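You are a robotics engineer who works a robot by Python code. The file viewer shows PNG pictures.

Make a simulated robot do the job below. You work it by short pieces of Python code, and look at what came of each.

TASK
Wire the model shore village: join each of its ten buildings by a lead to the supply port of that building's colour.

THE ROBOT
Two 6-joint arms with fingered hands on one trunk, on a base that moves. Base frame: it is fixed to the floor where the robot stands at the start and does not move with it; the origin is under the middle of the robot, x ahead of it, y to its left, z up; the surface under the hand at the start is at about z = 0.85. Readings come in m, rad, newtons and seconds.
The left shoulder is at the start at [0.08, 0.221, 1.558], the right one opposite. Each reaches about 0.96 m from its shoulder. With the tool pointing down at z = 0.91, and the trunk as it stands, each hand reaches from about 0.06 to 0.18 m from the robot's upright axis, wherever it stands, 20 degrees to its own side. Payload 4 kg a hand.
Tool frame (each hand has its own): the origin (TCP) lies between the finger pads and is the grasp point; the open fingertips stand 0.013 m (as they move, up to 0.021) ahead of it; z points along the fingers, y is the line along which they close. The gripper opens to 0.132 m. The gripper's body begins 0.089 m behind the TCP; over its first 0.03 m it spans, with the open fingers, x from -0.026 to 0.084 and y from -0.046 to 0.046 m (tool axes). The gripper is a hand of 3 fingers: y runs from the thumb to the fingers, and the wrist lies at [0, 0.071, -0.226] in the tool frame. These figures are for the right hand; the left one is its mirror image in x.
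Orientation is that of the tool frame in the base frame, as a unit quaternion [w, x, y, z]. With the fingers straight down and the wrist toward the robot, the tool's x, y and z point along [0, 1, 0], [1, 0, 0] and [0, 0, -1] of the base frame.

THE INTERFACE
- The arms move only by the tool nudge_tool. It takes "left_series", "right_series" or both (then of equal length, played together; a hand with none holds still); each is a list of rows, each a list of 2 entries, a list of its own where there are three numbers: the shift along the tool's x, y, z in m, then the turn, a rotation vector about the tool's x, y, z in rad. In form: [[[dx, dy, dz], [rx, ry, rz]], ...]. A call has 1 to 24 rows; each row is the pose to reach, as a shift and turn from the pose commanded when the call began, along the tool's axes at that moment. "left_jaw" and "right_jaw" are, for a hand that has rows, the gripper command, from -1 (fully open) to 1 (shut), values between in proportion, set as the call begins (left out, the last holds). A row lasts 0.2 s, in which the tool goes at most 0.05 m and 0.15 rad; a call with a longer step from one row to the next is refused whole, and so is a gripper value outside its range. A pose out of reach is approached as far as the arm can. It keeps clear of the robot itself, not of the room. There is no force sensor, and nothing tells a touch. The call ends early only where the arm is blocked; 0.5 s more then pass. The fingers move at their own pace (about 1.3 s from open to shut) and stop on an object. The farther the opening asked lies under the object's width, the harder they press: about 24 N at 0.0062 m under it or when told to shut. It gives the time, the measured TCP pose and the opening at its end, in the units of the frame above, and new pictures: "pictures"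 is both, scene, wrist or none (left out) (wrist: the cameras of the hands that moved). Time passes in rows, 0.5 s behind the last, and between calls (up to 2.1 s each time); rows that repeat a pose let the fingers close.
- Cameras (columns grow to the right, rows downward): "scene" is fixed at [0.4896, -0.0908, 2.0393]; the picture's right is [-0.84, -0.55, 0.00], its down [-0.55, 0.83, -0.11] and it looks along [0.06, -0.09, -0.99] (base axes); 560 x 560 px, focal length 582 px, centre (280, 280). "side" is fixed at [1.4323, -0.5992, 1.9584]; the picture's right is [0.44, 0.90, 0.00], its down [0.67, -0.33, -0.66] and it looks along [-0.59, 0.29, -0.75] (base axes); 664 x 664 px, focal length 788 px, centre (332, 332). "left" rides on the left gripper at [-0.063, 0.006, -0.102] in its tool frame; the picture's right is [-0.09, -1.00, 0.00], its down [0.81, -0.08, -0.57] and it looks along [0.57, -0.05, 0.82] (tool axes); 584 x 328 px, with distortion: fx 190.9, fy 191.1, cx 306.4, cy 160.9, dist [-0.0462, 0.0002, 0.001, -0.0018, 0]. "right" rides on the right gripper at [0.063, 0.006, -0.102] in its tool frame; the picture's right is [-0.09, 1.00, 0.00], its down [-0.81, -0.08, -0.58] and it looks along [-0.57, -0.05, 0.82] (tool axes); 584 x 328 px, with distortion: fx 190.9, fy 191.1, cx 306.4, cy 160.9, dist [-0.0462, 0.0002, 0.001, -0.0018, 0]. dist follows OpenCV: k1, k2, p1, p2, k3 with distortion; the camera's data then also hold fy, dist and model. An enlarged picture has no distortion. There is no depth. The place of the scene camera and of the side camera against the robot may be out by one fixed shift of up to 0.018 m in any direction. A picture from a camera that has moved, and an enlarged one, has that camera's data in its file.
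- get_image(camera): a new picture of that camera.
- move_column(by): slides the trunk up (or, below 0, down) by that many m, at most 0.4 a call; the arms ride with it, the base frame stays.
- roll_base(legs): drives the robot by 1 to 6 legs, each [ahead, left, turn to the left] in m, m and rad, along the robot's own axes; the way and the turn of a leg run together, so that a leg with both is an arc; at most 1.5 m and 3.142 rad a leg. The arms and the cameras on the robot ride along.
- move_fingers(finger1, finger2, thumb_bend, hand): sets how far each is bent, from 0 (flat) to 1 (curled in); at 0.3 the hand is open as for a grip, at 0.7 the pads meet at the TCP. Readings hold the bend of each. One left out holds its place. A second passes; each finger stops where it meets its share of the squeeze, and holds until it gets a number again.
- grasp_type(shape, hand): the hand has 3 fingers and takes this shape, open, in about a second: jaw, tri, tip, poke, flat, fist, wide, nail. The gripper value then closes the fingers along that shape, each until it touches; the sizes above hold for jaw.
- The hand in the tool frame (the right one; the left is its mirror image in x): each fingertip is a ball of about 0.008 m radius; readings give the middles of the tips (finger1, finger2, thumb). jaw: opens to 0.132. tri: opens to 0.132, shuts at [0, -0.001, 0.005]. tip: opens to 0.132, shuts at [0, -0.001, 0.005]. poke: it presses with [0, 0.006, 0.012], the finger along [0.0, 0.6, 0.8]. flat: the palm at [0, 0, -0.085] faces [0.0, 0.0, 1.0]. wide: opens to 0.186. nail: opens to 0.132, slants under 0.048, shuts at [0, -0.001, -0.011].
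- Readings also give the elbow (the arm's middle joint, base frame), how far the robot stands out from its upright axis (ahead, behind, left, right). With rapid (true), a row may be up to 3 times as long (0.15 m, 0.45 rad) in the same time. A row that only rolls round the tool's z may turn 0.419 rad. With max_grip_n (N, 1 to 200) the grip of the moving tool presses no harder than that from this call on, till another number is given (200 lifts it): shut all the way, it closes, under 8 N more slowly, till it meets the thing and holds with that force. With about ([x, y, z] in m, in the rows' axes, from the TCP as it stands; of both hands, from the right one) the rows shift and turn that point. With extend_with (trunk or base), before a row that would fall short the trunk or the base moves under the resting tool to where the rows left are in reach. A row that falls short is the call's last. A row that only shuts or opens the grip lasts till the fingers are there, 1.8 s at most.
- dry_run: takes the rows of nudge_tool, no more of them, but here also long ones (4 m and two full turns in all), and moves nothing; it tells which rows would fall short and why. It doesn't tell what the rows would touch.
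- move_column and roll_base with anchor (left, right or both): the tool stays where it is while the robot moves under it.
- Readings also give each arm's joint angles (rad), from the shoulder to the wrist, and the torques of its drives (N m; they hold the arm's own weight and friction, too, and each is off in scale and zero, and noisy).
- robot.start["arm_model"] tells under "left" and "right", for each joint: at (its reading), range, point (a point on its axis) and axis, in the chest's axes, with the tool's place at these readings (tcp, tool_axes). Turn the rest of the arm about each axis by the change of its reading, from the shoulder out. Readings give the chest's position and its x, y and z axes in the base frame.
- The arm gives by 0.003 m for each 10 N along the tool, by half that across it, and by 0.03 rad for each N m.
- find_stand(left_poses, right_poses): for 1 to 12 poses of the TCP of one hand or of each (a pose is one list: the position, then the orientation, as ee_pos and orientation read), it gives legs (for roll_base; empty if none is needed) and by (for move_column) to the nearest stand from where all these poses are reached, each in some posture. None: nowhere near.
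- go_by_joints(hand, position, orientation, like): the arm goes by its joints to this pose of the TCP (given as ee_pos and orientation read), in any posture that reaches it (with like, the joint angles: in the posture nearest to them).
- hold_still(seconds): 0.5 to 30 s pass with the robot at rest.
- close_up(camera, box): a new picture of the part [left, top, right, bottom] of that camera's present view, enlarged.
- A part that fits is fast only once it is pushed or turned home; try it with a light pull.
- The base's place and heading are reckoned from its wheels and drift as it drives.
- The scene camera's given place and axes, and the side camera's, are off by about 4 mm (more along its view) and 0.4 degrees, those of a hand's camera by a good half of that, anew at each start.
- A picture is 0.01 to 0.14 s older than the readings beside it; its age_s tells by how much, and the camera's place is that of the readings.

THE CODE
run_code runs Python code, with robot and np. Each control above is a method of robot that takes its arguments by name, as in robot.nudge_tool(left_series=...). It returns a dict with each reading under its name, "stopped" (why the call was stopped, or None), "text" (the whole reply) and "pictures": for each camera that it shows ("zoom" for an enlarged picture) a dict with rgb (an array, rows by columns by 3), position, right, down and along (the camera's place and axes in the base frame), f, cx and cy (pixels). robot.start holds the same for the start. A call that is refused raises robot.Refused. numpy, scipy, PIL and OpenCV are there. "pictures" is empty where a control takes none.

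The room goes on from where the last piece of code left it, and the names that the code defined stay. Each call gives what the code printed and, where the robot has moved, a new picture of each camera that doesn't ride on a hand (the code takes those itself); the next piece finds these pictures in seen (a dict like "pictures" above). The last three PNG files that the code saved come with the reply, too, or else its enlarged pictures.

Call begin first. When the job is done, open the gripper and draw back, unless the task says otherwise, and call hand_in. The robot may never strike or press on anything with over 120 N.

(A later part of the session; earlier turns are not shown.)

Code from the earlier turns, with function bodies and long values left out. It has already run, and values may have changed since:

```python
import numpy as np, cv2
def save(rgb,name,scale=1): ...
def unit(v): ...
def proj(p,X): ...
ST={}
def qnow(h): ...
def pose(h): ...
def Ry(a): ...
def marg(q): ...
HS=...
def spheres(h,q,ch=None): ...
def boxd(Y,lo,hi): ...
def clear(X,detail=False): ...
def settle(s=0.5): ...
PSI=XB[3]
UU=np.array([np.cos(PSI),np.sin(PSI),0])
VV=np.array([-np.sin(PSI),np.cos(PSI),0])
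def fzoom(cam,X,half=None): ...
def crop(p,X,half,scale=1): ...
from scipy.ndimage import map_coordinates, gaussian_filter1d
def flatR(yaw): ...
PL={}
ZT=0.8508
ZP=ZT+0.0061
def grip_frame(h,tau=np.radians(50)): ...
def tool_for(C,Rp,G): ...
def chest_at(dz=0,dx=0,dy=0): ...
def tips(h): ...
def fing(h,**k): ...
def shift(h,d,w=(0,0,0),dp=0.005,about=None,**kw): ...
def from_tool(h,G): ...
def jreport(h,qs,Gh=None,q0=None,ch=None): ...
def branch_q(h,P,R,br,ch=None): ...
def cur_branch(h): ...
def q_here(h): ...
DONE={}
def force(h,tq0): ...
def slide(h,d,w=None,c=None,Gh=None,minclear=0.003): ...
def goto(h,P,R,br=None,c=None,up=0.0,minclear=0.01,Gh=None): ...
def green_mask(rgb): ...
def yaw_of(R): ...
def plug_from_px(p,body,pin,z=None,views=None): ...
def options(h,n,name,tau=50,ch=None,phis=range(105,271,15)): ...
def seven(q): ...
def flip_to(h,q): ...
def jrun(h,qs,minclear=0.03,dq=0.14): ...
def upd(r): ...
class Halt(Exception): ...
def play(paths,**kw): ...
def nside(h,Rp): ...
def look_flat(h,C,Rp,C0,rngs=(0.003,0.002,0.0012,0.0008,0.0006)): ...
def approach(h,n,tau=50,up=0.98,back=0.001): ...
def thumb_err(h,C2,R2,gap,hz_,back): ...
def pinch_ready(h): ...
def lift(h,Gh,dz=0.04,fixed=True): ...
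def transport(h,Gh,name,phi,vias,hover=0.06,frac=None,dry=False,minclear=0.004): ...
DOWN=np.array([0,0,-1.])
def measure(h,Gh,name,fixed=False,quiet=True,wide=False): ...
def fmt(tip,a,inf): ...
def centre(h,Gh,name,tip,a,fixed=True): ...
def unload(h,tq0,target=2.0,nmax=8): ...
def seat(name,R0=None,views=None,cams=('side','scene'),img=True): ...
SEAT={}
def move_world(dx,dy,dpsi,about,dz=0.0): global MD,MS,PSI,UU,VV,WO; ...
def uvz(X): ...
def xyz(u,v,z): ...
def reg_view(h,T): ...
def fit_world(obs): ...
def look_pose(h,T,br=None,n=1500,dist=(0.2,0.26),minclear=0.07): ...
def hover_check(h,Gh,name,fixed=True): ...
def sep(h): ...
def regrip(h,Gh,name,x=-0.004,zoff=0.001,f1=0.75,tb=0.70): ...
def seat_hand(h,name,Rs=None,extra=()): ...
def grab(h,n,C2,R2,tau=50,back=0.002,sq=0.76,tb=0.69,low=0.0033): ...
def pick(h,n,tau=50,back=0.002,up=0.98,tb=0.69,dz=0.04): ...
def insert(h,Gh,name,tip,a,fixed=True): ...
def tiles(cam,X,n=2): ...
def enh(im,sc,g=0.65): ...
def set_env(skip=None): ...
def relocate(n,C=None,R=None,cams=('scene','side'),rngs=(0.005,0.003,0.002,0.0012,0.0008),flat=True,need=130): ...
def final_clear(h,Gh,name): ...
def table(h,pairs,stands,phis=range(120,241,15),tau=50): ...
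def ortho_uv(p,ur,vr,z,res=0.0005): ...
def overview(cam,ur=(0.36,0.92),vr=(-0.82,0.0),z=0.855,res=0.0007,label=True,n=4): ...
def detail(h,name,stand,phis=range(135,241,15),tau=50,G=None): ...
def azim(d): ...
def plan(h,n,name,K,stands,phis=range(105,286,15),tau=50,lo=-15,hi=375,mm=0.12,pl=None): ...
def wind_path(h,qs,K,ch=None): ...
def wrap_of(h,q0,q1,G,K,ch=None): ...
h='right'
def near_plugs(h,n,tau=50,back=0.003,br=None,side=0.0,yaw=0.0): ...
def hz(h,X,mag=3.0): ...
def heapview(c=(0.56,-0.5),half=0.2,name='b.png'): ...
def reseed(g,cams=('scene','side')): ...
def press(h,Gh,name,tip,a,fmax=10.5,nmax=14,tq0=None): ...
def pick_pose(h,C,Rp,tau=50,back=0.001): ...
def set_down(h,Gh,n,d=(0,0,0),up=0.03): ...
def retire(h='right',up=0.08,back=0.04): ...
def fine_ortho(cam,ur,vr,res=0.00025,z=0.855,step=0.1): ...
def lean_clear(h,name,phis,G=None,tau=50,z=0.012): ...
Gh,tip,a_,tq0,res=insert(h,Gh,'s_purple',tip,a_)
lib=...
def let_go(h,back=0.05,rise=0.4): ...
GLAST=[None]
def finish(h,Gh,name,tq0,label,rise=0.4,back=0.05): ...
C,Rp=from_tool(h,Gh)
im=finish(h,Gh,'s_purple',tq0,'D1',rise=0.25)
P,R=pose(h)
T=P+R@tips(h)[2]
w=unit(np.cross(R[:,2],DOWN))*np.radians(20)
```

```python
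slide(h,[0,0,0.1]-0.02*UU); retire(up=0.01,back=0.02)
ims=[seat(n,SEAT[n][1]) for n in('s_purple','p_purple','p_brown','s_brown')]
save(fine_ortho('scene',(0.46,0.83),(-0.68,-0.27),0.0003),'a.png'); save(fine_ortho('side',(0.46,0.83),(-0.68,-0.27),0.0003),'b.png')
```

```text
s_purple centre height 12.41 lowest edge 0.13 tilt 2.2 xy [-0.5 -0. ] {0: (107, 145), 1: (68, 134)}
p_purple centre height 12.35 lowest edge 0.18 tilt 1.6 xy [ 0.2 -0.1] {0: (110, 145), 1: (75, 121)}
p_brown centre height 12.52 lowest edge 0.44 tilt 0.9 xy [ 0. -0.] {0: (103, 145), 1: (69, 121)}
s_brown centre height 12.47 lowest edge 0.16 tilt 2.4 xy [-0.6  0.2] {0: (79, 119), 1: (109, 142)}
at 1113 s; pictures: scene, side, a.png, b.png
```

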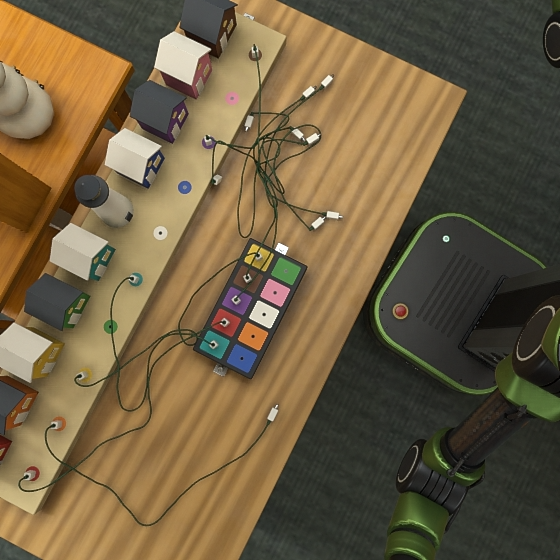

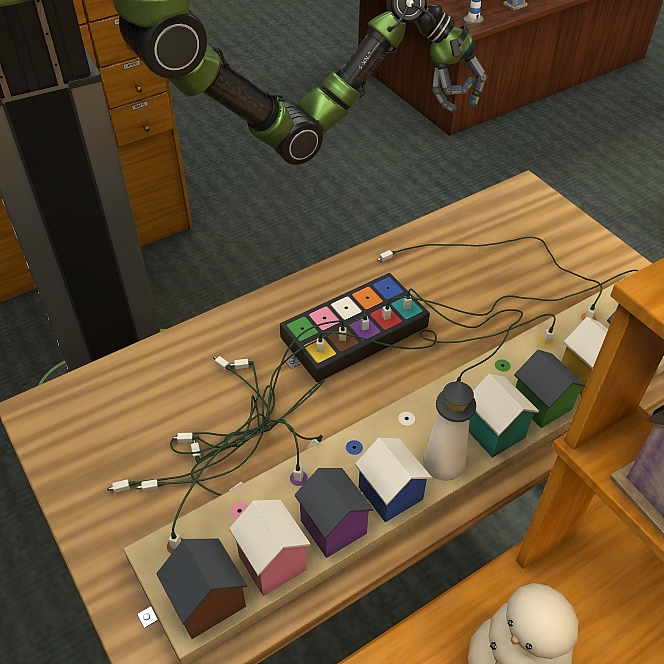

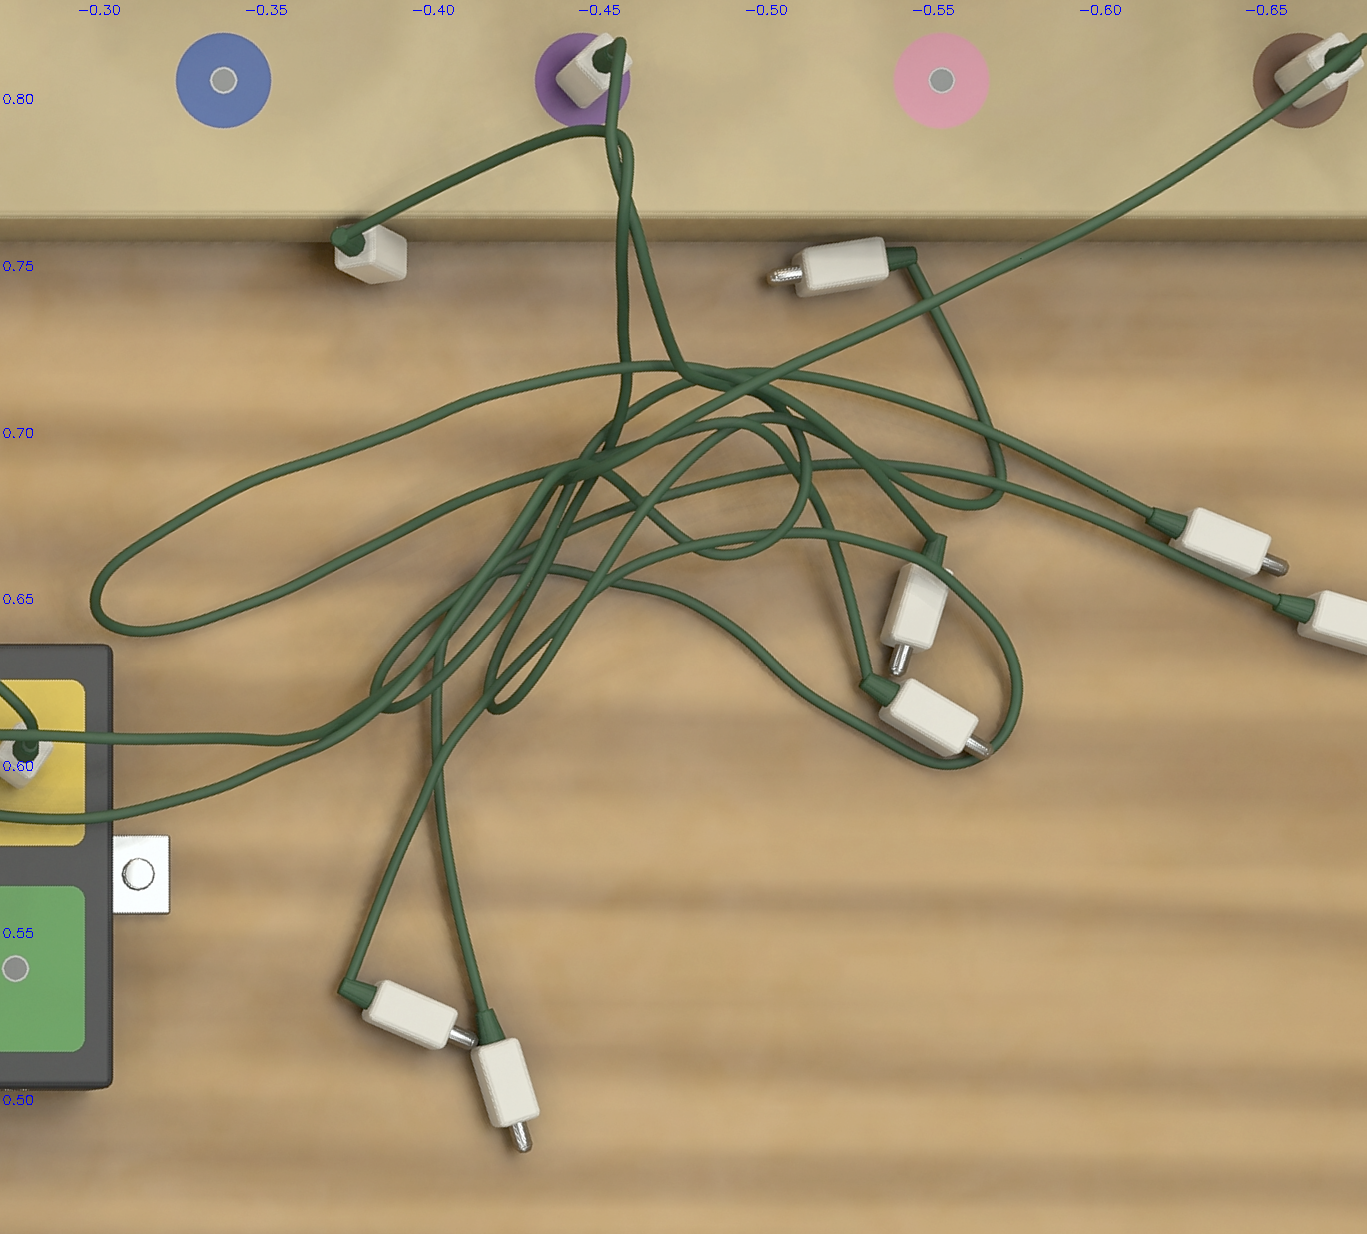

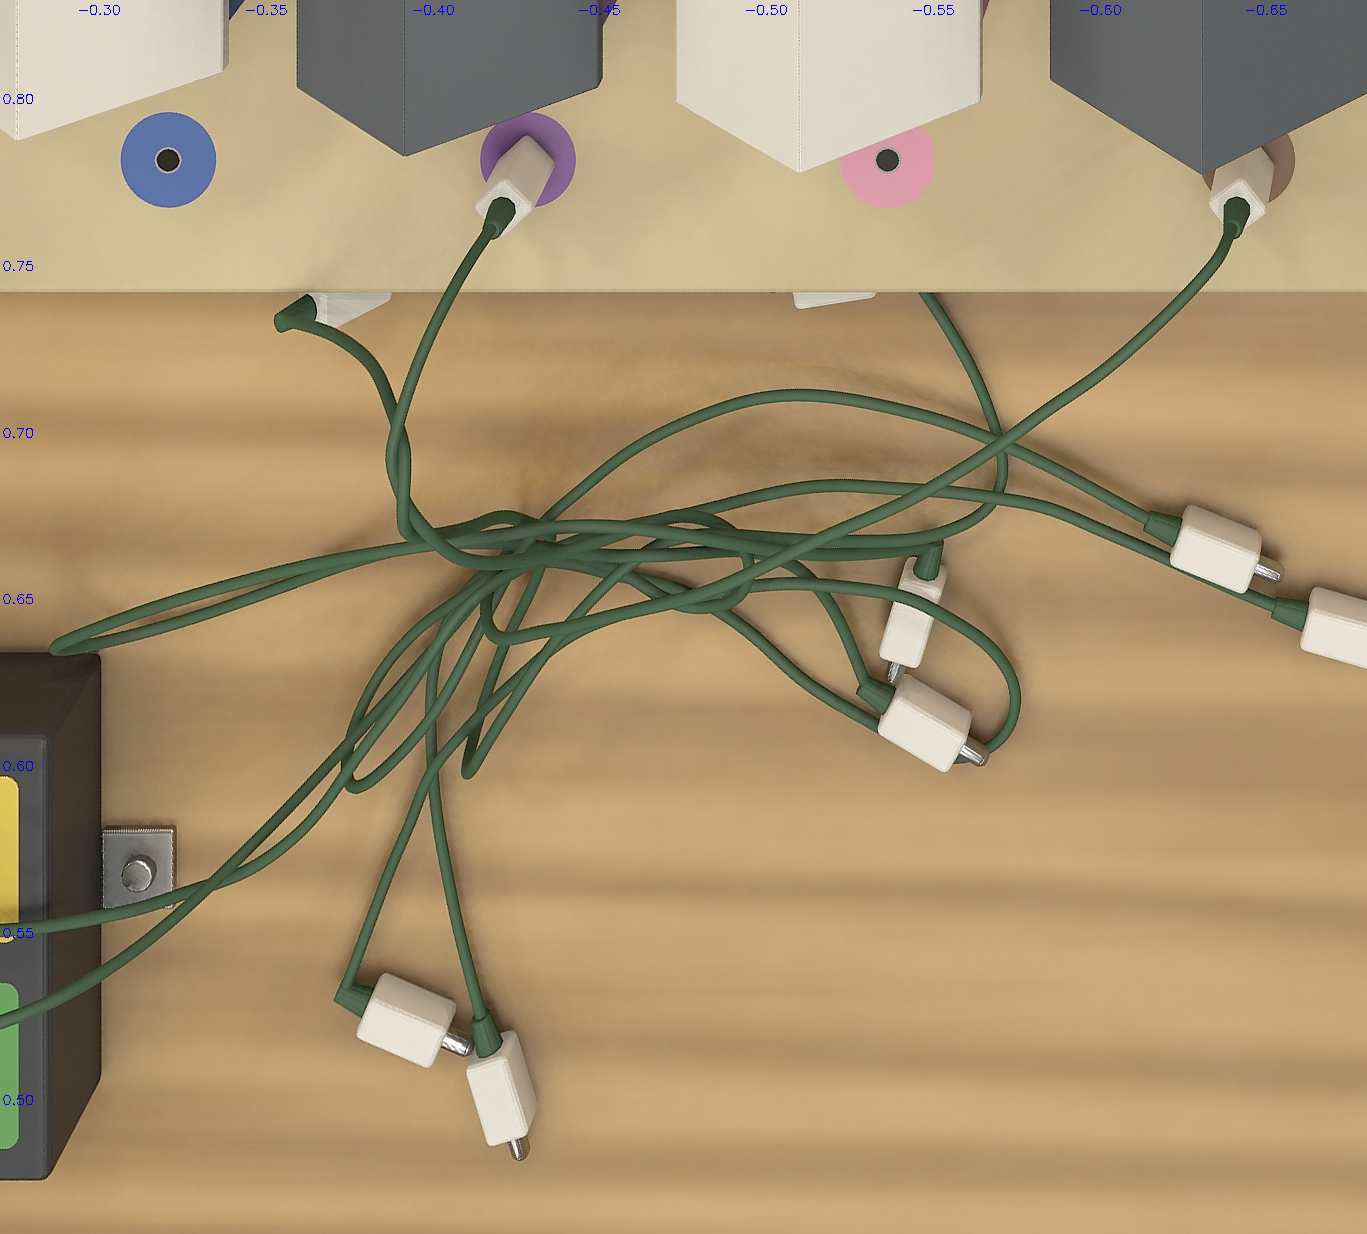

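```python
im=reseed({'A1':(.748,-.523,97),'B1':(.668,-.637,-112),'B2':(.642,-.674,-108),'C1':(.648,-.545,162),'C2':(.615,-.548,-120),'F1':(.525,-.393,-115),'F2':(.505,-.421,-163)}); save(im,'b.png')
def reach_az(h,u,v,tau,ch=None):
    s=''
    for az in range(-180,180,30):
        P,R=pick_pose(h,xyz(u,v,ZP),flatR(np.radians(az)+PSI),tau,0); t=''
        for br in 'AB':
            q=branch_q(h,P,R,br,ch)
            if q is not None and marg(q)>0.08 and clear(spheres(h,q,ch))[17:].min()>0.02: t+=f'{br}{q[5]:+.1f}'
        s+=f' {az}:{t or "-"}'
    return s
for dz in(-0.27,-0.15):
  for tau in(90,75):
    print('dz',dz,'tau',tau)
    for u,v in[(0.52,-0.40),(0.48,-0.52),(0.66,-0.64),(0.75,-0.52)]: print('  ',u,v,reach_az('right',u,v,tau,chest_at(dz,0.091,-0.503)))
```

```text
A1 uvz [ 0.7495 -0.5212  0.8574] yaw(uv) 99.0 pitch,roll [0.2 2.5] {0: (151, 194), 1: (58, 64)}
B1 uvz [ 0.667  -0.6349  0.8573] yaw(uv) -111.7 pitch,roll [0.6 3.5] {0: (149, 201), 1: (157, 206)}
B2 uvz [ 0.6429 -0.6736  0.8569] yaw(uv) -106.2 pitch,roll [-0.1 -0.9] {0: (183, 201), 1: (147, 212)}
C1 uvz [ 0.6478 -0.5442  0.857 ] yaw(uv) 162.8 pitch,roll [ 2.1 -2.7] {0: (129, 185), 1: (133, 171)}
C2 uvz [ 0.6146 -0.5477  0.8569] yaw(uv) -120.9 pitch,roll [ 0.  -1.3] {0: (174, 201), 1: (136, 205)}
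F1 uvz [ 0.5256 -0.3923  0.8569] yaw(uv) -113.5 pitch,roll [-0.  -2.7] {0: (155, 197), 1: (172, 206)}
F2 uvz [ 0.5053 -0.4209  0.8569] yaw(uv) -163.2 pitch,roll [ 0.5 -1.2] {0: (143, 196), 1: (153, 189)}
dz -0.27 tau 90
   0.52 -0.4  -180:- -150:- -120:- -90:- -60:- -30:- 0:- 30:- 60:- 90:- 120:- 150:-
   0.48 -0.52  -180:- -150:- -120:- -90:- -60:- -30:- 0:A+0.3B-2.9 30:A+0.1 60:- 90:- 120:- 150:-
   0.66 -0.64  -180:- -150:- -120:- -90:- -60:- -30:- 0:- 30:- 60:- 90:- 120:- 150:-
   0.75 -0.52  -180:- -150:- -120:- -90:- -60:- -30:- 0:- 30:- 60:- 90:- 120:- 150:-
dz -0.27 tau 75
   0.52 -0.4  -180:- -150:- -120:- -90:- -60:- -30:- 0:A+0.1 30:A-0.3B+2.9 60:A-1.0B+2.2 90:A-2.2B+1.0 120:A-2.7B+0.4 150:B-0.0
   0.48 -0.52  -180:- -150:- -120:- -90:- -60:- -30:- 0:A-0.0 30:A-0.3B+2.8 60:A-1.5 90:A-2.5B+0.7 120:A-2.8B+0.4 150:B+0.1
   0.66 -0.64  -180:- -150:- -120:- -90:- -60:- -30:A+0.1 0:A-0.3B+2.9 30:A-0.9B+2.2 60:A-2.1B+1.0 90:A-2.7B+0.4 120:- 150:-
   0.75 -0.52  -180:- -150:- -120:- -90:- -60:- -30:- 0:A-0.1 30:A-0.6B+2.5 60:A-1.8 90:A-2.7B+0.4 120:- 150:-
dz -0.15 tau 90
   0.52 -0.4  -180:- -150:- -120:- -90:- -60:- -30:- 0:- 30:- 60:- 90:- 120:- 150:-
   0.48 -0.52  -180:- -150:- -120:- -90:- -60:- -30:- 0:A+0.6B-2.5 30:A+0.5B-2.6 60:- 90:- 120:- 150:-
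   0.66 -0.64  -180:- -150:- -120:- -90:- -60:- -30:- 0:- 30:- 60:- 90:- 120:- 150:-
   0.75 -0.52  -180:- -150:- -120:- -90:- -60:- -30:- 0:- 30:- 60:- 90:- 120:- 150:-
dz -0.15 tau 75
   0.52 -0.4  -180:- -150:- -120:- -90:- -60:- -30:- 0:A+0.4B-2.7 30:A+0.1 60:A-0.6B+2.5 90:A-2.6B+0.6 120:B+0.0 150:-
   0.48 -0.52  -180:- -150:- -120:- -90:- -60:- -30:- 0:A+0.3B-2.8 30:A+0.0 60:A-1.5 90:A-2.8B+0.3 120:B+0.0 150:-
   0.66 -0.64  -180:- -150:- -120:- -90:- -60:- -30:A+0.5B-2.7 0:A+0.1 30:A-0.5B+2.6 60:A-2.5B+0.6 90:B-0.0 120:- 150:-
   0.75 -0.52  -180:- -150:- -120:- -90:- -60:- -30:- 0:A+0.4B-2.8 30:A-0.1 60:A-2.3B+0.8 90:- 120:- 150:-
at 1113 s; pictures: b.png
```

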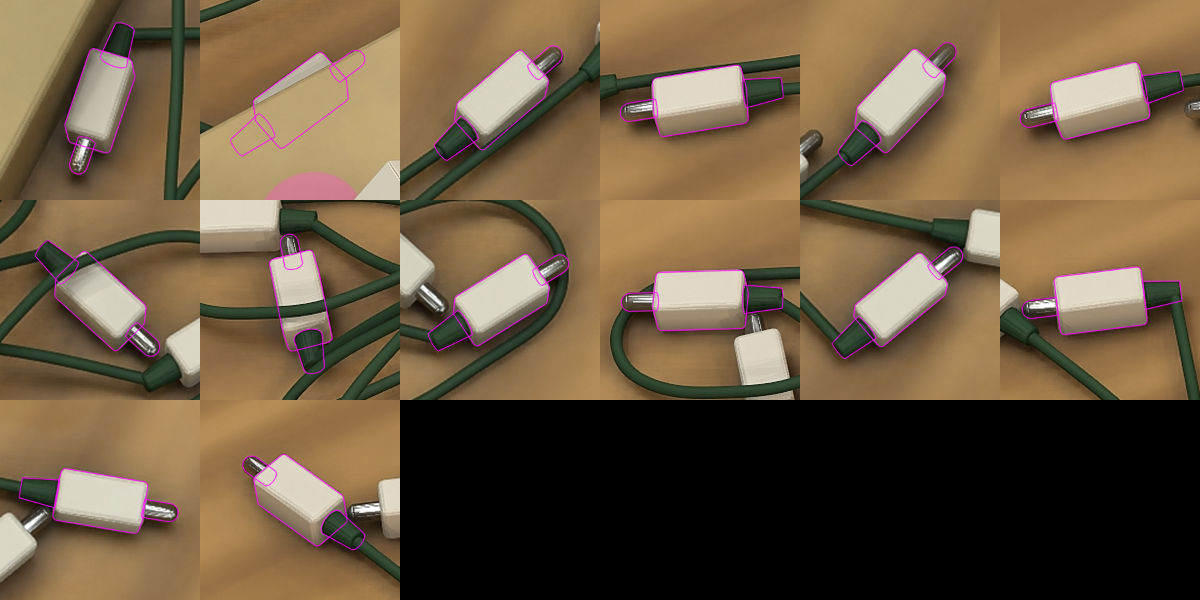

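```python
for dz in(-0.27,-0.15,-0.05):
  ch=chest_at(dz,0.091,-0.503); print(dz)
  for az in range(-180,180,45):
    P,R=pick_pose('right',xyz(0.52,-0.45,ZP),flatR(np.radians(az)+PSI),90,0); q=branch_q('right',P,R,'A',ch)
    print('  ',az,None if q is None else (np.round(q,2),round(marg(q),2),np.round(clear(spheres('right',q,ch))[17:].min(),3)))
print(robot.start['arm_model']['right'])
```

```text
-0.27
   -180 None
   -135 None
   -90 None
   -45 (array([-1.11,  0.68,  0.61, -0.96, -2.29,  0.92]), -0.28, np.float64(-0.033))
   0 (array([-1.15,  0.05,  1.55, -1.34, -1.72,  0.29]), 0.29, np.float64(0.016))
   45 (array([-0.75, -0.28,  1.87, -1.09, -0.58, -0.14]), 0.69, np.float64(-0.003))
   90 (array([-0.25, -0.03,  1.64,  1.2 , -0.8 , -2.56]), 0.44, np.float64(-0.033))
   135 (array([-0.24,  0.53,  0.87,  1.34, -1.51, -3.02]), -0.02, np.float64(-0.033))
-0.15
   -180 None
   -135 None
   -90 None
   -45 None
   0 (array([-1.15,  0.15,  1.07, -1.3 , -1.62,  0.67]), 0.39, np.float64(0.016))
   45 (array([-0.75, -0.2 ,  1.44, -1.67, -0.51,  0.53]), 0.96, np.float64(-0.003))
   90 (array([-0.25,  0.06,  1.18,  1.59, -0.73, -3.1 ]), -0.1, np.float64(-0.033))
   135 None
-0.05
   -180 None
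   -135 None
   -90 None
   -45 None
   0 None
   45 (array([-0.75, -0.01,  0.9 , -2.19, -0.64,  1.15]), 0.45, np.float64(-0.003))
   90 None
   135 None
{'at': [0.0, 0.67649, 0.0, 0.65136, 0.0, -2.02353, 0.0], 'range': [[-1.8675, 1.8675], [-1.15192, 2.16421], [0.0, 0.0], [0.03491, 2.56563], [-2.86234, 2.86234], [-2.00713, 2.00713], [-3.00197, 3.00197]], 'point': [[0.074, -0.2208, 0.104], [0.0744, -0.2208, 0.0004], [0.1452, -0.2208, -0.0871], [0.3397, -0.2208, -0.2673], [0.437, -0.2208, -0.3301], [0.663, -0.2208, -0.3853], [0.6183, -0.2208, -0.4392]], 'axis': [[0.0036, 0.0, -1.0], [0.0, -1.0, 0.0], [0.0, 0.0, 0.0], [0.0, -1.0, 0.0], [0.9715, 0.0, -0.2371], [0.0, -1.0, 0.0], [-0.6382, 0.0, -0.7698]], 'slides': [False, False, False, False, False, False, False], 'tcp': [0.5936, -0.2208, -0.6113], 'tool_axes': [[0.0, 1.0, 0.0], [1.0, 0.0, 0.0059], [0.0059, 0.0, -1.0]]}
at 1113 s; pictures: none, as the robot has not moved
```

```python
for hh in('right','left'):
 for dz in(-0.27,-0.15):
  for tau in(0,20,-20):
    print(hh,'dz',dz,'tau',tau)
    for u,v in([(0.52,-0.40),(0.48,-0.52),(0.66,-0.64)] if hh=='right' else [(0.52,-0.40),(0.48,-0.52)]): print('  ',u,v,reach_az(hh,u,v,tau,chest_at(dz,0.091,-0.503)))
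```

```text
right dz -0.27 tau 0
   0.52 -0.4  -180:A+2.7B-0.5 -150:A+2.2B-0.9 -120:- -90:- -60:- -30:- 0:- 30:- 60:- 90:A-2.1B+1.1 120:A-2.5B+0.6 150:-
   0.48 -0.52  -180:A+2.6B-0.6 -150:A+2.2B-1.0 -120:- -90:- -60:- -30:- 0:- 30:- 60:- 90:A-2.2B+0.9 120:A-2.7 150:-
   0.66 -0.64  -180:A+2.2B-0.9 -150:A+1.8B-1.3 -120:- -90:- -60:- -30:- 0:- 30:- 60:A-2.0B+1.1 90:A-2.5B+0.7 120:- 150:A+2.7B-0.4
right dz -0.27 tau 20
   0.52 -0.4  -180:A+2.8B-0.4 -150:A+2.3B-0.8 -120:- -90:- -60:- -30:- 0:- 30:- 60:A-1.5B+1.6 90:A-2.0B+1.1 120:A-2.5 150:-
   0.48 -0.52  -180:A+2.7B-0.4 -150:- -120:- -90:- -60:- -30:- 0:- 30:- 60:A-1.7B+1.4 90:A-2.2 120:A-2.7 150:B-0.0
   0.66 -0.64  -180:A+2.3B-0.8 -150:- -120:- -90:- -60:- -30:- 0:- 30:A-1.5B+1.7 60:A-2.0B+1.2 90:A-2.5 120:- 150:A+2.8B-0.4
right dz -0.27 tau -20
   0.52 -0.4  -180:A+2.6 -150:A+2.0B-1.1 -120:A+1.6B-1.5 -90:- -60:- -30:- 0:- 30:- 60:- 90:A-2.1B+1.0 120:A-2.5B+0.6 150:B+0.1
   0.48 -0.52  -180:A+2.4B-0.7 -150:A+1.9B-1.2 -120:- -90:- -60:- -30:- 0:- 30:- 60:- 90:A-2.3B+0.8 120:A-2.7B+0.5 150:-
   0.66 -0.64  -180:A+2.1B-1.1 -150:A+1.6B-1.5 -120:- -90:- -60:- -30:- 0:- 30:- 60:A-2.1B+1.1 90:A-2.5B+0.7 120:B+0.2 150:A+2.6
right dz -0.15 tau 0
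   0.52 -0.4  -180:A+2.5B-0.6 -150:A+2.0B-1.1 -120:A+1.6B-1.6 -90:- -60:- -30:- 0:- 30:- 60:A-1.4B+1.7 90:A-1.9B+1.3 120:A-2.4B+0.8 150:-
   0.48 -0.52  -180:A+2.4B-0.8 -150:A+1.9B-1.2 -120:- -90:- -60:- -30:- 0:- 30:- 60:A-1.6B+1.5 90:A-2.0B+1.1 120:A-2.6B+0.6 150:-
   0.66 -0.64  -180:A+2.0B-1.1 -150:A+1.6B-1.6 -120:A+1.1B-2.1 -90:- -60:- -30:- 0:A-0.9B+2.3 30:A-1.4B+1.8 60:A-1.8B+1.3 90:A-2.3B+0.8 120:- 150:A+2.6B-0.6
right dz -0.15 tau 20
   0.52 -0.4  -180:A+2.6B-0.6 -150:A+2.1B-1.0 -120:A+1.7B-1.5 -90:- -60:- -30:- 0:- 30:A-0.9B+2.3 60:A-1.3B+1.8 90:A-1.9B+1.3 120:A-2.5 150:B-0.0
   0.48 -0.52  -180:A+2.5B-0.7 -150:A+2.1B-1.0 -120:- -90:- -60:- -30:- 0:- 30:A-1.0B+2.1 60:A-1.5B+1.7 90:A-2.1 120:A-2.7 150:B-0.2
   0.66 -0.64  -180:A+2.1B-1.1 -150:- -120:- -90:- -60:- -30:- 0:A-0.8B+2.3 30:A-1.3B+1.9 60:A-1.8B+1.3 90:A-2.5 120:- 150:A+2.6B-0.6
right dz -0.15 tau -20
   0.52 -0.4  -180:A+2.5 -150:A+1.8B-1.3 -120:A+1.4B-1.8 -90:- -60:- -30:- 0:- 30:- 60:- 90:A-1.8B+1.3 120:A-2.3B+0.9 150:A-2.8B+0.3
   0.48 -0.52  -180:A+2.3B-0.9 -150:A+1.6B-1.5 -120:A+1.3B-1.9 -90:- -60:- -30:- 0:- 30:- 60:A-1.7B+1.4 90:A-2.1B+1.1 120:A-2.4B+0.7 150:-
   0.66 -0.64  -180:A+1.8B-1.3 -150:A+1.4B-1.8 -120:A+0.9B-2.2 -90:- -60:- -30:- 0:- 30:- 60:A-1.7B+1.4 90:A-2.2B+0.9 120:A-2.8B+0.3 150:A+2.6
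left dz -0.27 tau 0
   0.52 -0.4  -180:A+2.4B-0.8 -150:A+2.8 -120:- -90:A-2.5B+0.7 -60:- -30:- 0:- 30:- 60:- 90:- 120:- 150:-
   0.48 -0.52  -180:A+2.7B-0.5 -150:- -120:A-2.7B+0.5 -90:A-2.2B+0.9 -60:- -30:- 0:- 30:- 60:- 90:- 120:- 150:A+2.2B-0.9
left dz -0.27 tau 20
   0.52 -0.4  -180:- -150:B-0.2 -120:A-2.9 -90:A-2.4 -60:A-1.9B+1.2 -30:- 0:- 30:- 60:- 90:- 120:- 150:-
   0.48 -0.52  -180:A+2.8B-0.4 -150:- -120:A-2.6 -90:A-2.1 -60:A-1.7B+1.5 -30:- 0:- 30:- 60:- 90:- 120:- 150:-
left dz -0.27 tau -20
   0.52 -0.4  -180:A+2.2B-1.0 -150:A+2.8 -120:A-2.9B+0.2 -90:A-2.5B+0.6 -60:- -30:- 0:- 30:- 60:- 90:- 120:- 150:A+1.7B-1.4
   0.48 -0.52  -180:A+2.5 -150:B+0.0 -120:A-2.7B+0.5 -90:A-2.4B+0.8 -60:- -30:- 0:- 30:- 60:- 90:- 120:- 150:A+2.0B-1.2
left dz -0.15 tau 0
   0.52 -0.4  -180:A+2.2B-0.9 -150:A+2.7 -120:A-2.9 -90:A-2.3B+0.8 -60:A-1.9B+1.3 -30:- 0:- 30:- 60:- 90:- 120:- 150:A+1.8B-1.4
   0.48 -0.52  -180:A+2.5B-0.6 -150:- -120:A-2.5B+0.6 -90:A-2.0B+1.1 -60:A-1.6B+1.5 -30:- 0:- 30:- 60:- 90:- 120:A+1.6B-1.5 150:A+2.0B-1.1
left dz -0.15 tau 20
   0.52 -0.4  -180:A+2.4B-0.8 -150:A+2.8B-0.4 -120:- -90:A-2.4 -60:A-1.8B+1.4 -30:A-1.3B+1.9 0:- 30:- 60:- 90:- 120:- 150:-
   0.48 -0.52  -180:A+2.6B-0.5 -150:B-0.1 -120:A-2.6 -90:A-2.0 -60:A-1.5B+1.7 -30:A-1.0B+2.2 0:- 30:- 60:- 90:- 120:- 150:A+2.2B-0.9
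left dz -0.15 tau -20
   0.52 -0.4  -180:A+2.0B-1.2 -150:A+2.9 -120:A-2.7B+0.5 -90:A-2.3B+0.9 -60:A-2.0B+1.2 -30:- 0:- 30:- 60:- 90:- 120:- 150:A+1.4B-1.7
   0.48 -0.52  -180:A+2.5 -150:B+0.2 -120:A-2.4B+0.7 -90:A-2.1B+1.1 -60:- -30:- 0:- 30:- 60:- 90:- 120:A+1.3B-1.8 150:A+1.7B-1.4
at 1113 s; pictures: none, as the robot has not moved
```

```python
lib='''
def cordness(p):
    f=p['rgb'].astype(np.float32)+1; m=((f[...,1]/f[...,0]>1.15)&(f[...,1]/f[...,2]>1.08)&(f.max(2)<135)).astype(np.uint8)
    return cv2.distanceTransform(m,cv2.DIST_L2,3)
def cord3d(u,v,az,hr=(0.001,0.04),lat=0.008,views=None):
    """u,v: where the cord shows in the scene ortho picture (z 0.855); returns the point on its axis"""
    X0=xyz(u,v,0.855); vs=views or [fzoom(c,X0) for c in('scene','side')]; D=[cordness(p) for p in vs]
    t=np.array([np.cos(np.radians(az)+PSI),np.sin(np.radians(az)+PSI),0]); nrm=np.array([-t[1],t[0],0]); ry=(X0-vs[0]['position']); ry=ry/ry[2]
    L,H=np.meshgrid(np.arange(-lat,lat,0.00025),np.arange(hr[0],hr[1],0.00025)); X=X0+L.reshape(-1,1)*nrm+(ZT+H.reshape(-1,1)-0.855)*ry; sc=1
    for p,d in zip(vs,D):
        r=0.002*p['f']/np.linalg.norm(X0-p['position']); s=0
        for k in(-0.0015,0,0.0015):
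            uv=proj(p,X+k*t)-.5; s=s+np.minimum(map_coordinates(d,[uv[:,1],uv[:,0]],order=1),r)/r/3
        sc=sc*s
    sc=sc*np.exp(-0.5*(L.ravel()/(2*lat))**2); i=sc.argmax(); w=(sc>0.85*sc[i])&(np.linalg.norm(X-X[i],axis=1)<0.003)
    return X[w].mean(0),float(sc[i])
def mark(X,pts,half=150,scale=2):
    out=[]
    for c in('scene','side'):
        p=crop(fzoom(c,X),X,half,scale); im=(255*(p['rgb']/255.)**0.75).astype(np.uint8)
        for k,Y in enumerate(pts):
            r=0
            if len(Y)==4: r=Y[3]*p['f']/np.linalg.norm(Y[:3]-p['position'])
            a,b=proj(p,np.asarray(Y[:3]))[0]; cv2.circle(im,(int(a),int(b)),int(r) or 3,(255,255,0) if r else (255,0,255),1 if r else -1,cv2.LINE_AA)
        out.append(im)
    return np.hstack(out)
'''
open('/workdir/lib49.py','w').write(lib); exec(lib)
pts=[]
for u,v,az in[(0.669,-0.52,-92),(0.666,-0.54,-105),(0.655,-0.559,-130),(0.645,-0.568,-145),(0.635,-0.574,-160),(0.623,-0.576,180),(0.612,-0.574,160)]:
    X,s=cord3d(u,v,az,hr=(0.001,0.028),lat=0.005); pts.append(X); print(np.round(uvz(X)-[0,0,ZT],4),round(s,2))
save(mark(xyz(0.645,-0.55,0.865),pts),'a.png')
```

```text
[ 0.6693 -0.5199  0.0046] 0.84
[ 0.6649 -0.5403  0.0021] 0.73
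[ 0.652  -0.5542  0.0139] 0.51
[ 0.6432 -0.5644  0.0108] 0.41
[ 0.634  -0.5712  0.0081] 0.45
[ 0.6229 -0.5745  0.0054] 0.55
[ 0.6126 -0.5728  0.0035] 0.52
at 1113 s; pictures: a.png
```

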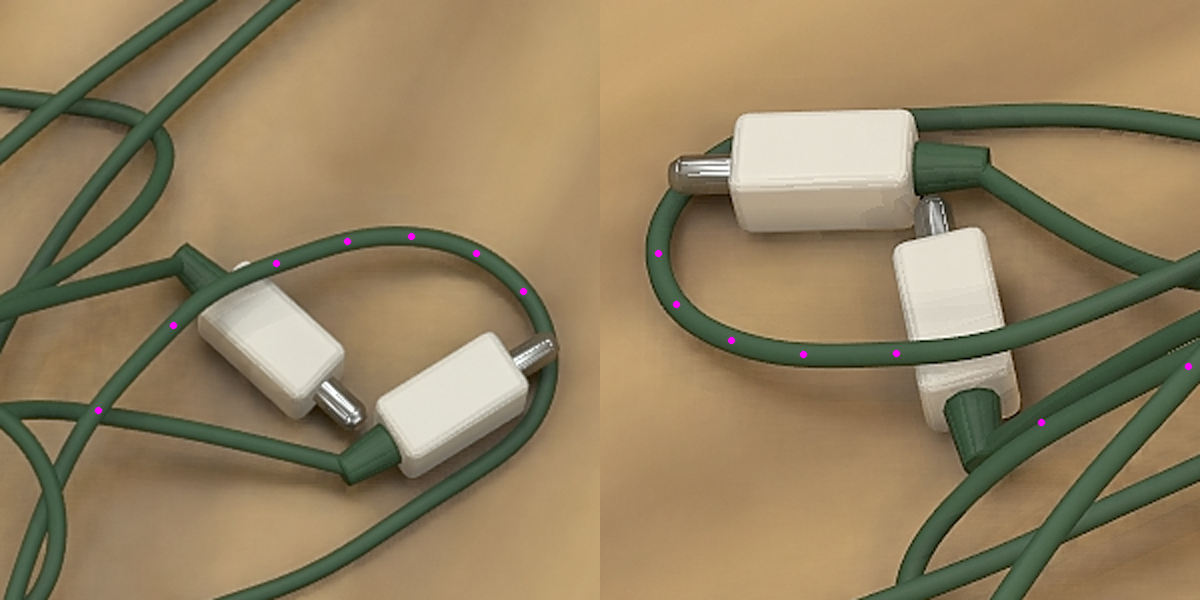

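```python
lib='''
def pinch_pose(h,X,az,tau): return tool_for(np.asarray(X,float),flatR(np.radians(az)+PSI),grip_frame(h,np.radians(tau)))
def plug_gaps(h,P,R,skip=(),lim=0.012):
    hs=HS.copy()
    if h=='left': hs[:,0]*=-1
    t=tips(h); hs[0,:3]=t[2]; hs[5,:3]=t[0]; X=P+hs[:,:3]@R.T; out={}
    for k,(C,Rk) in PL.items():
        if k in skip or k in DONE.values(): continue
        Y=(X-C)@Rk; D=np.minimum(boxd(Y,[-.012,-.006,-.006],[.012,.006,.006]),boxd(Y,[.012,-.0025,-.0025],[.022,.0025,.0025]))-hs[:,3]
        if D.min()<lim: out[k]=(round(float(D.min()),4),int(D.argmin()))
    return out
def tipsW(h):
    P,R=pose(h); return P+tips(h)@R.T
'''
open('/workdir/lib50.py','w').write(lib); exec(lib)
Xc=pts[4].copy(); fing(h,finger1=0.66,thumb_bend=0.65); print(tips(h))
Xp=np.r_[Xc[:2],ZT+0.0095]; P,R=pinch_pose(h,Xp,25,28); print(plug_gaps(h,P,R),np.round(branch_q(h,P,R,'A'),2))
goto(h,P+[0,0,0.022],R,up=1.0,minclear=0.004); settle()
T=tipsW(h); print(np.round(uvz(T),4))
z=hz(h,Xc,3); im=z['rgb'].copy()
for X in pts[2:]: a,b=proj(z,X)[0]; cv2.circle(im,(int(a),int(b)),2,(255,0,255),-1)
save(im,'a.png',1.6); save(mark(Xc,[np.r_[T[0],0.008],np.r_[T[2],0.008]]+pts[2:]),'b.png')
```

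```text
[[ 0.0117  0.0148  0.0053]
 [-0.0122 -0.0212 -0.0439]
 [ 0.     -0.0171  0.0044]]
{'C1': (0.0034, 5), 'C2': (0.0006, 6)} [-0.5   0.37  1.69 -0.64 -1.83 -1.25]
[[ 0.626  -0.557   0.8813]
 [ 0.628  -0.6032  0.9276]
 [ 0.6372 -0.5891  0.8806]]
at 1122 s; pictures: scene, side, a.png, b.png
```

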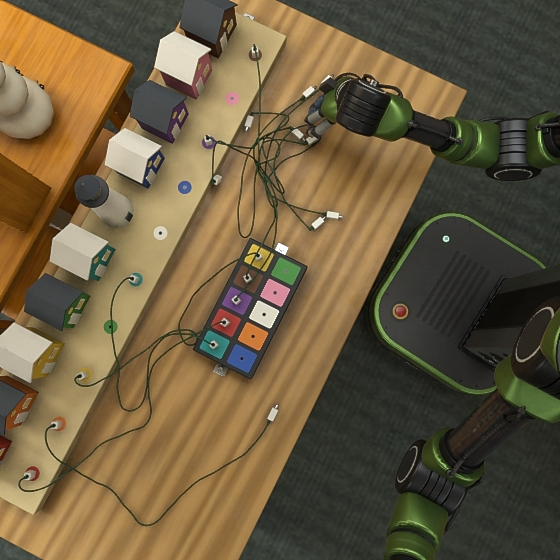

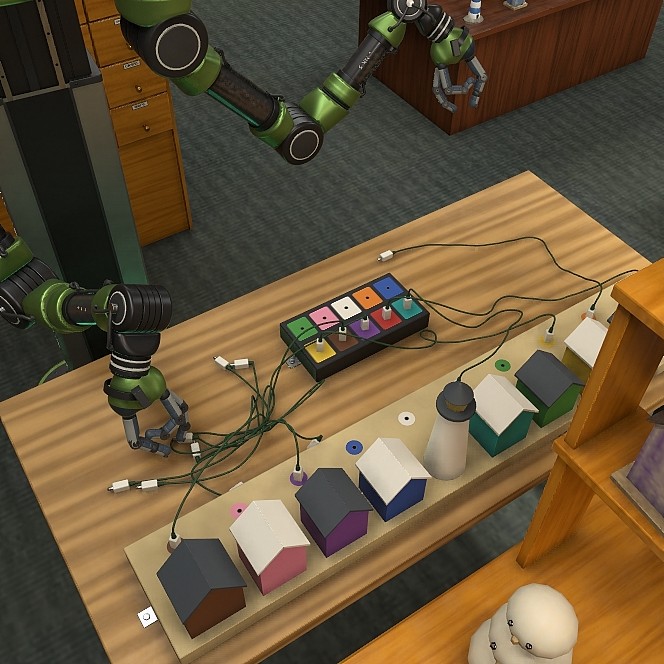

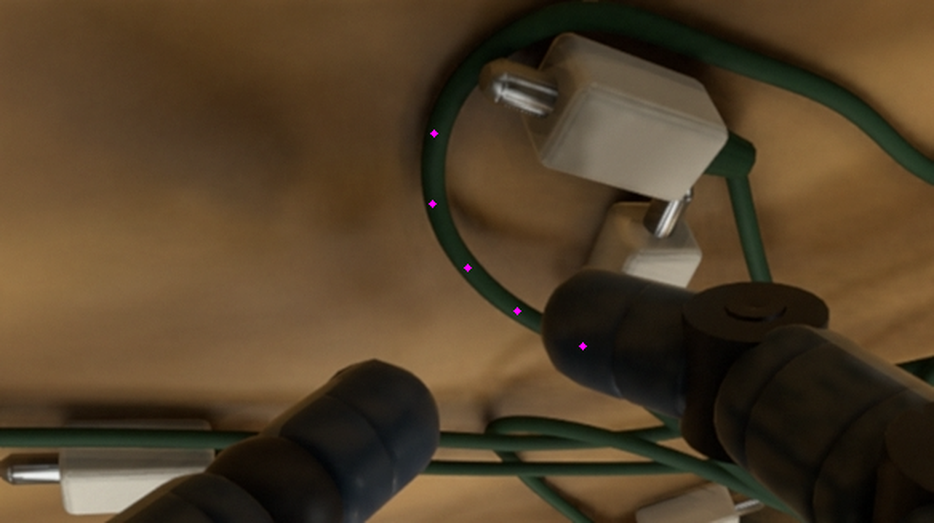

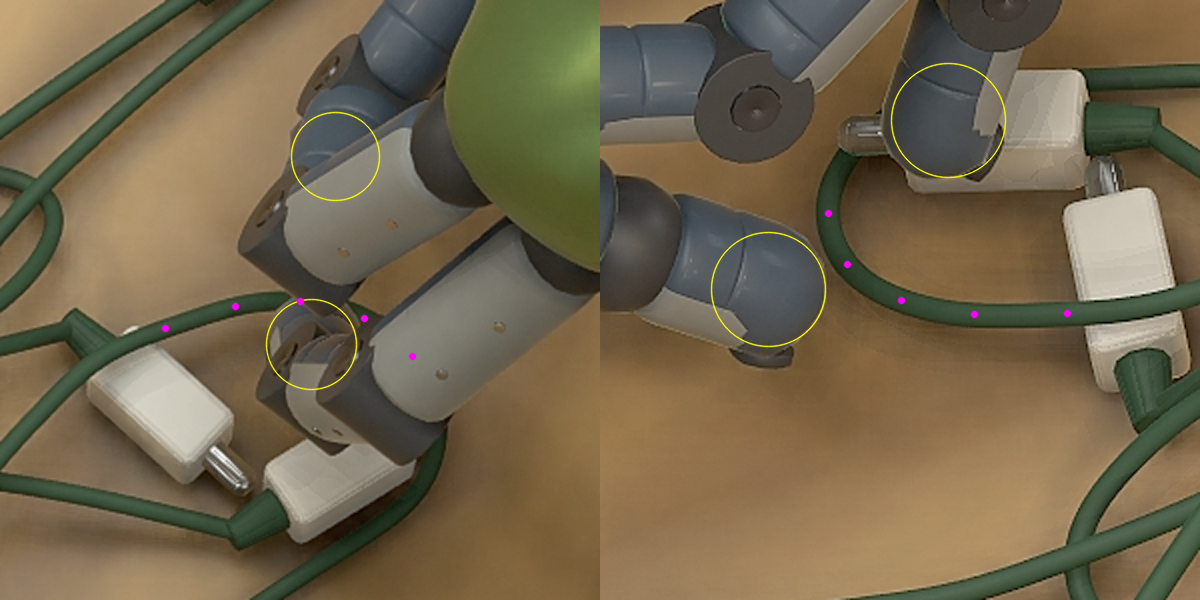

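```python
shift(h,0.002*UU-0.0015*VV); shift(h,[0,0,-0.0205],dp=0.004); settle(); print(np.round(uvz(tipsW(h)),4))
fing(h,finger1=0.75,thumb_bend=0.69); settle(); print(sep(h),ST['right_bend'])
a=hz(h,Xc,3)['rgb']
shift(h,-0.012*VV+[0,0,0.002],dp=0.004); shift(h,[0,0,0.035],dp=0.006); settle(); print(sep(h))
b=hz(h,tipsW(h)[0],2)['rgb']; save(np.hstack([a,b]),'a.png',1.2); heapview((0.63,-0.53),0.12)
```

```text
[[ 0.63   -0.5587  0.8615]
 [ 0.6318 -0.6048  0.908 ]
 [ 0.6411 -0.5908  0.8609]]
0.017 [0.74, 1.0, 0.69]
0.0165
at 1130 s; pictures: scene, side, a.png, b.png
```

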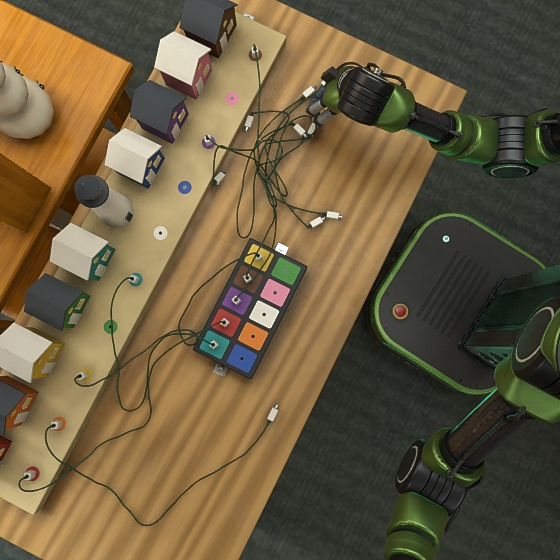

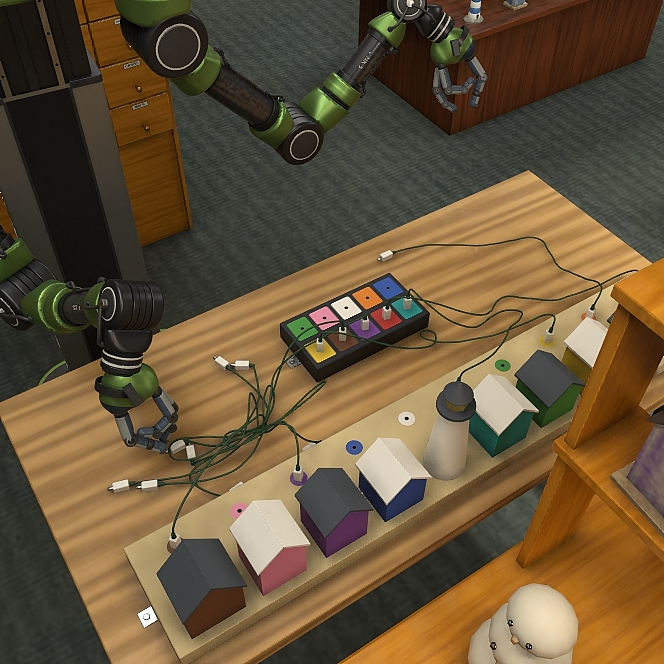

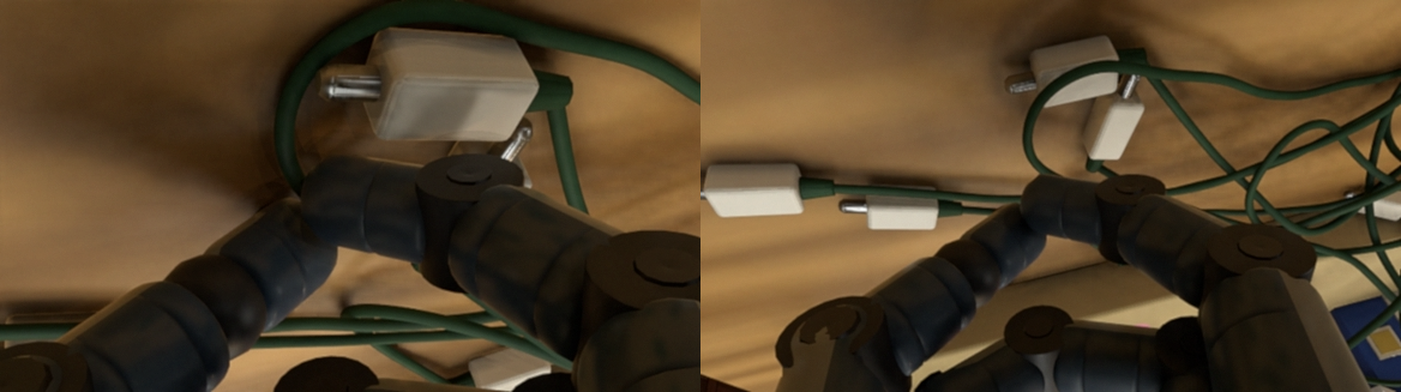

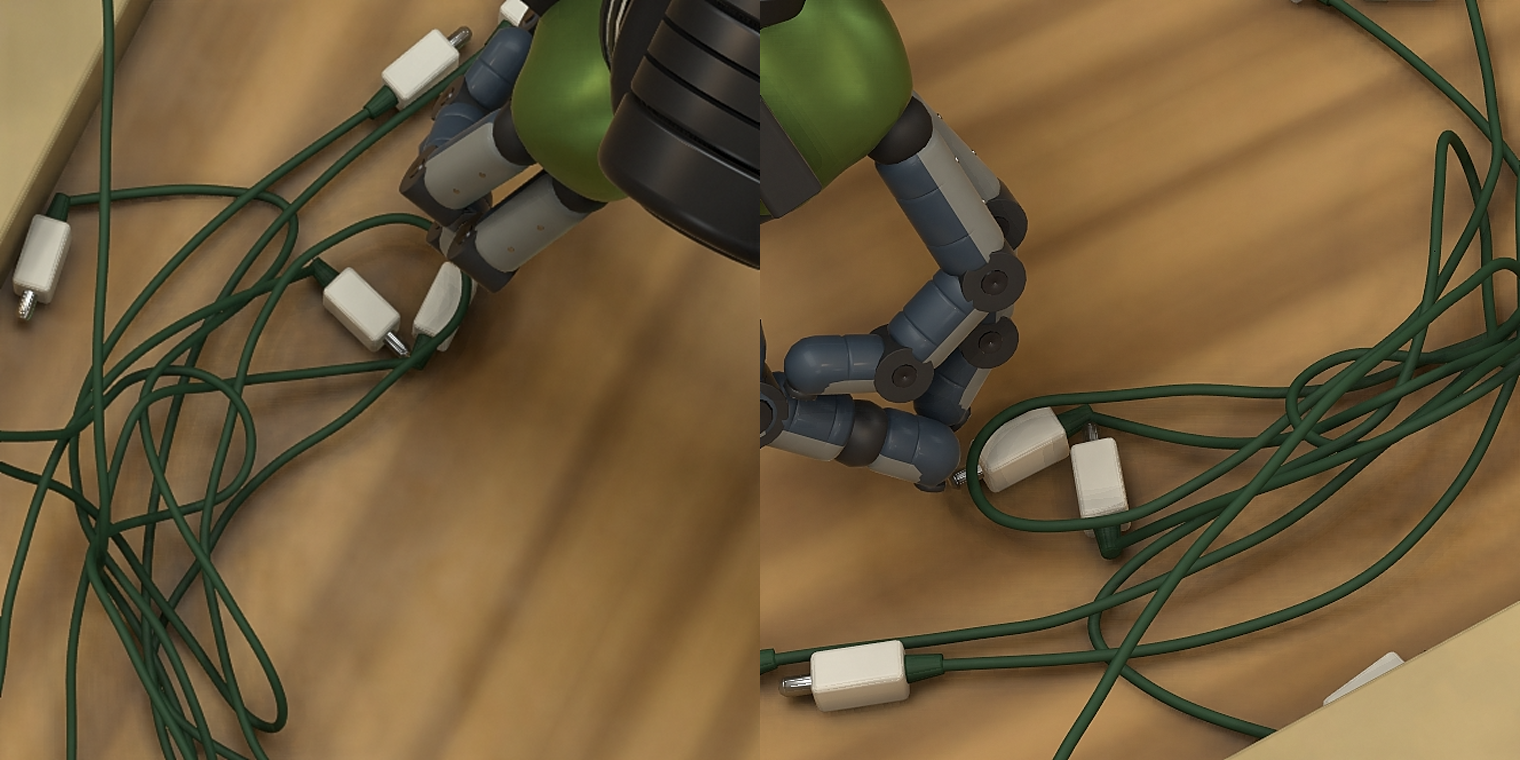

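```python
slide(h,[0,0,0.12]); retire(up=0.01,back=0.0)
def to_branch(h,br,q1=0.5):
    if cur_branch(h)==br: return
    A=[q1,0.5,1.55,-1.3,-0.4,-1.0]; B=[q1,0.5,1.55,-1.3,0.4,-1.0]
    if br=='B': jrun(h,[A]); flip_to(h,B); settle(); jrun(h,[[q1,0.75,1.45,-2.25,1.8,0.3]])
    else: jrun(h,[B]); flip_to(h,A); settle(); jrun(h,[[q1,0.55,1.75,0.3,-1.7,0.0]])
    settle()
print(jreport(h,[[0.5,0.5,1.55,-1.3,-0.4,-1.0],[0.5,0.5,1.55,-1.3,0.4,-1.0],[0.5,0.75,1.45,-2.25,1.8,0.3]],q0=q_here(h)))
to_branch(h,'B'); print(np.round(qnow(h),2))
save(fine_ortho('scene',(0.46,0.80),(-0.70,-0.27),0.0003),'a.png')
```

```text
Traceback (most recent call last):
  File "code150", line 8, in <module>
    print(jreport(h,[[0.5,0.5,1.55,-1.3,-0.4,-1.0],[0.5,0.5,1.55,-1.3,0.4,-1.0],[0.5,0.75,1.45,-2.25,1.8,0.3]],q0=q_here(h)))
          ~~~~~~~^^^^^^^^^^^^^^^^^^^^^^^^^^^^^^^^^^^^^^^^^^^^^^^^^^^^^^^^^^^^^^^^^^^^^^^^^^^^^^^^^^^^^^^^^^^^^^^^^^^^^^^^^^^
TypeError: unsupported operand type(s) for -: 'list' and 'list'
at 1142 s; pictures: scene, side
```

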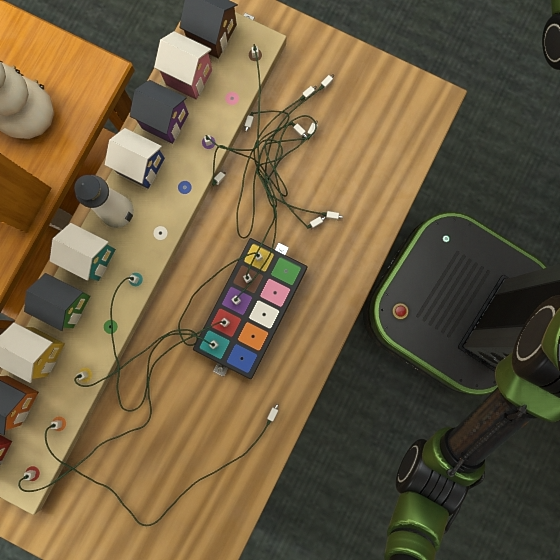

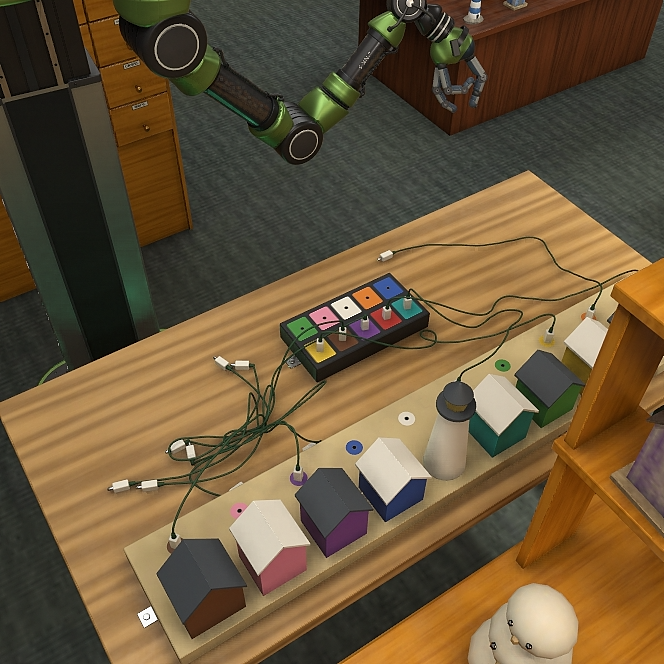

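```python
q1=0.15
rep=jreport(h,[np.array(q) for q in [[q1,0.5,1.55,-1.3,-0.4,-1.0],[q1,0.5,1.55,-1.3,0.4,-1.0],[q1,0.75,1.45,-2.25,1.8,0.3]]],q0=q_here(h)); print(rep)
if rep['clear'][0]>0.04:
    to_branch(h,'B',q1); print(np.round(qnow(h),2))
    RPARKB=[0.7,0.7,1.55,-2.4,1.7,0.3]; jrun(h,[RPARKB]); settle()
save(fine_ortho('scene',(0.46,0.80),(-0.70,-0.27),0.0003),'a.png')
```

```text
{'clear': (0.075, 'table', np.int64(18)), 'plug': (9.0,), 'armarm': 0.418, 'track': [[0.596, -1.22, 1.072], [0.683, -1.192, 1.114], [0.784, -1.045, 1.143], [0.833, -0.885, 1.147], [0.809, -0.766, 1.154], [0.739, -0.679, 1.099], [0.642, -0.71, 1.054]]}
flip None [ 0.152  0.496  1.564 -1.332  0.4   -0.965] [0.15, 0.5, 1.55, -1.3, 0.4, -1.0]
[ 0.15  0.74  1.47 -2.25  1.81  0.31]
at 1158 s; pictures: scene, side, a.png
```

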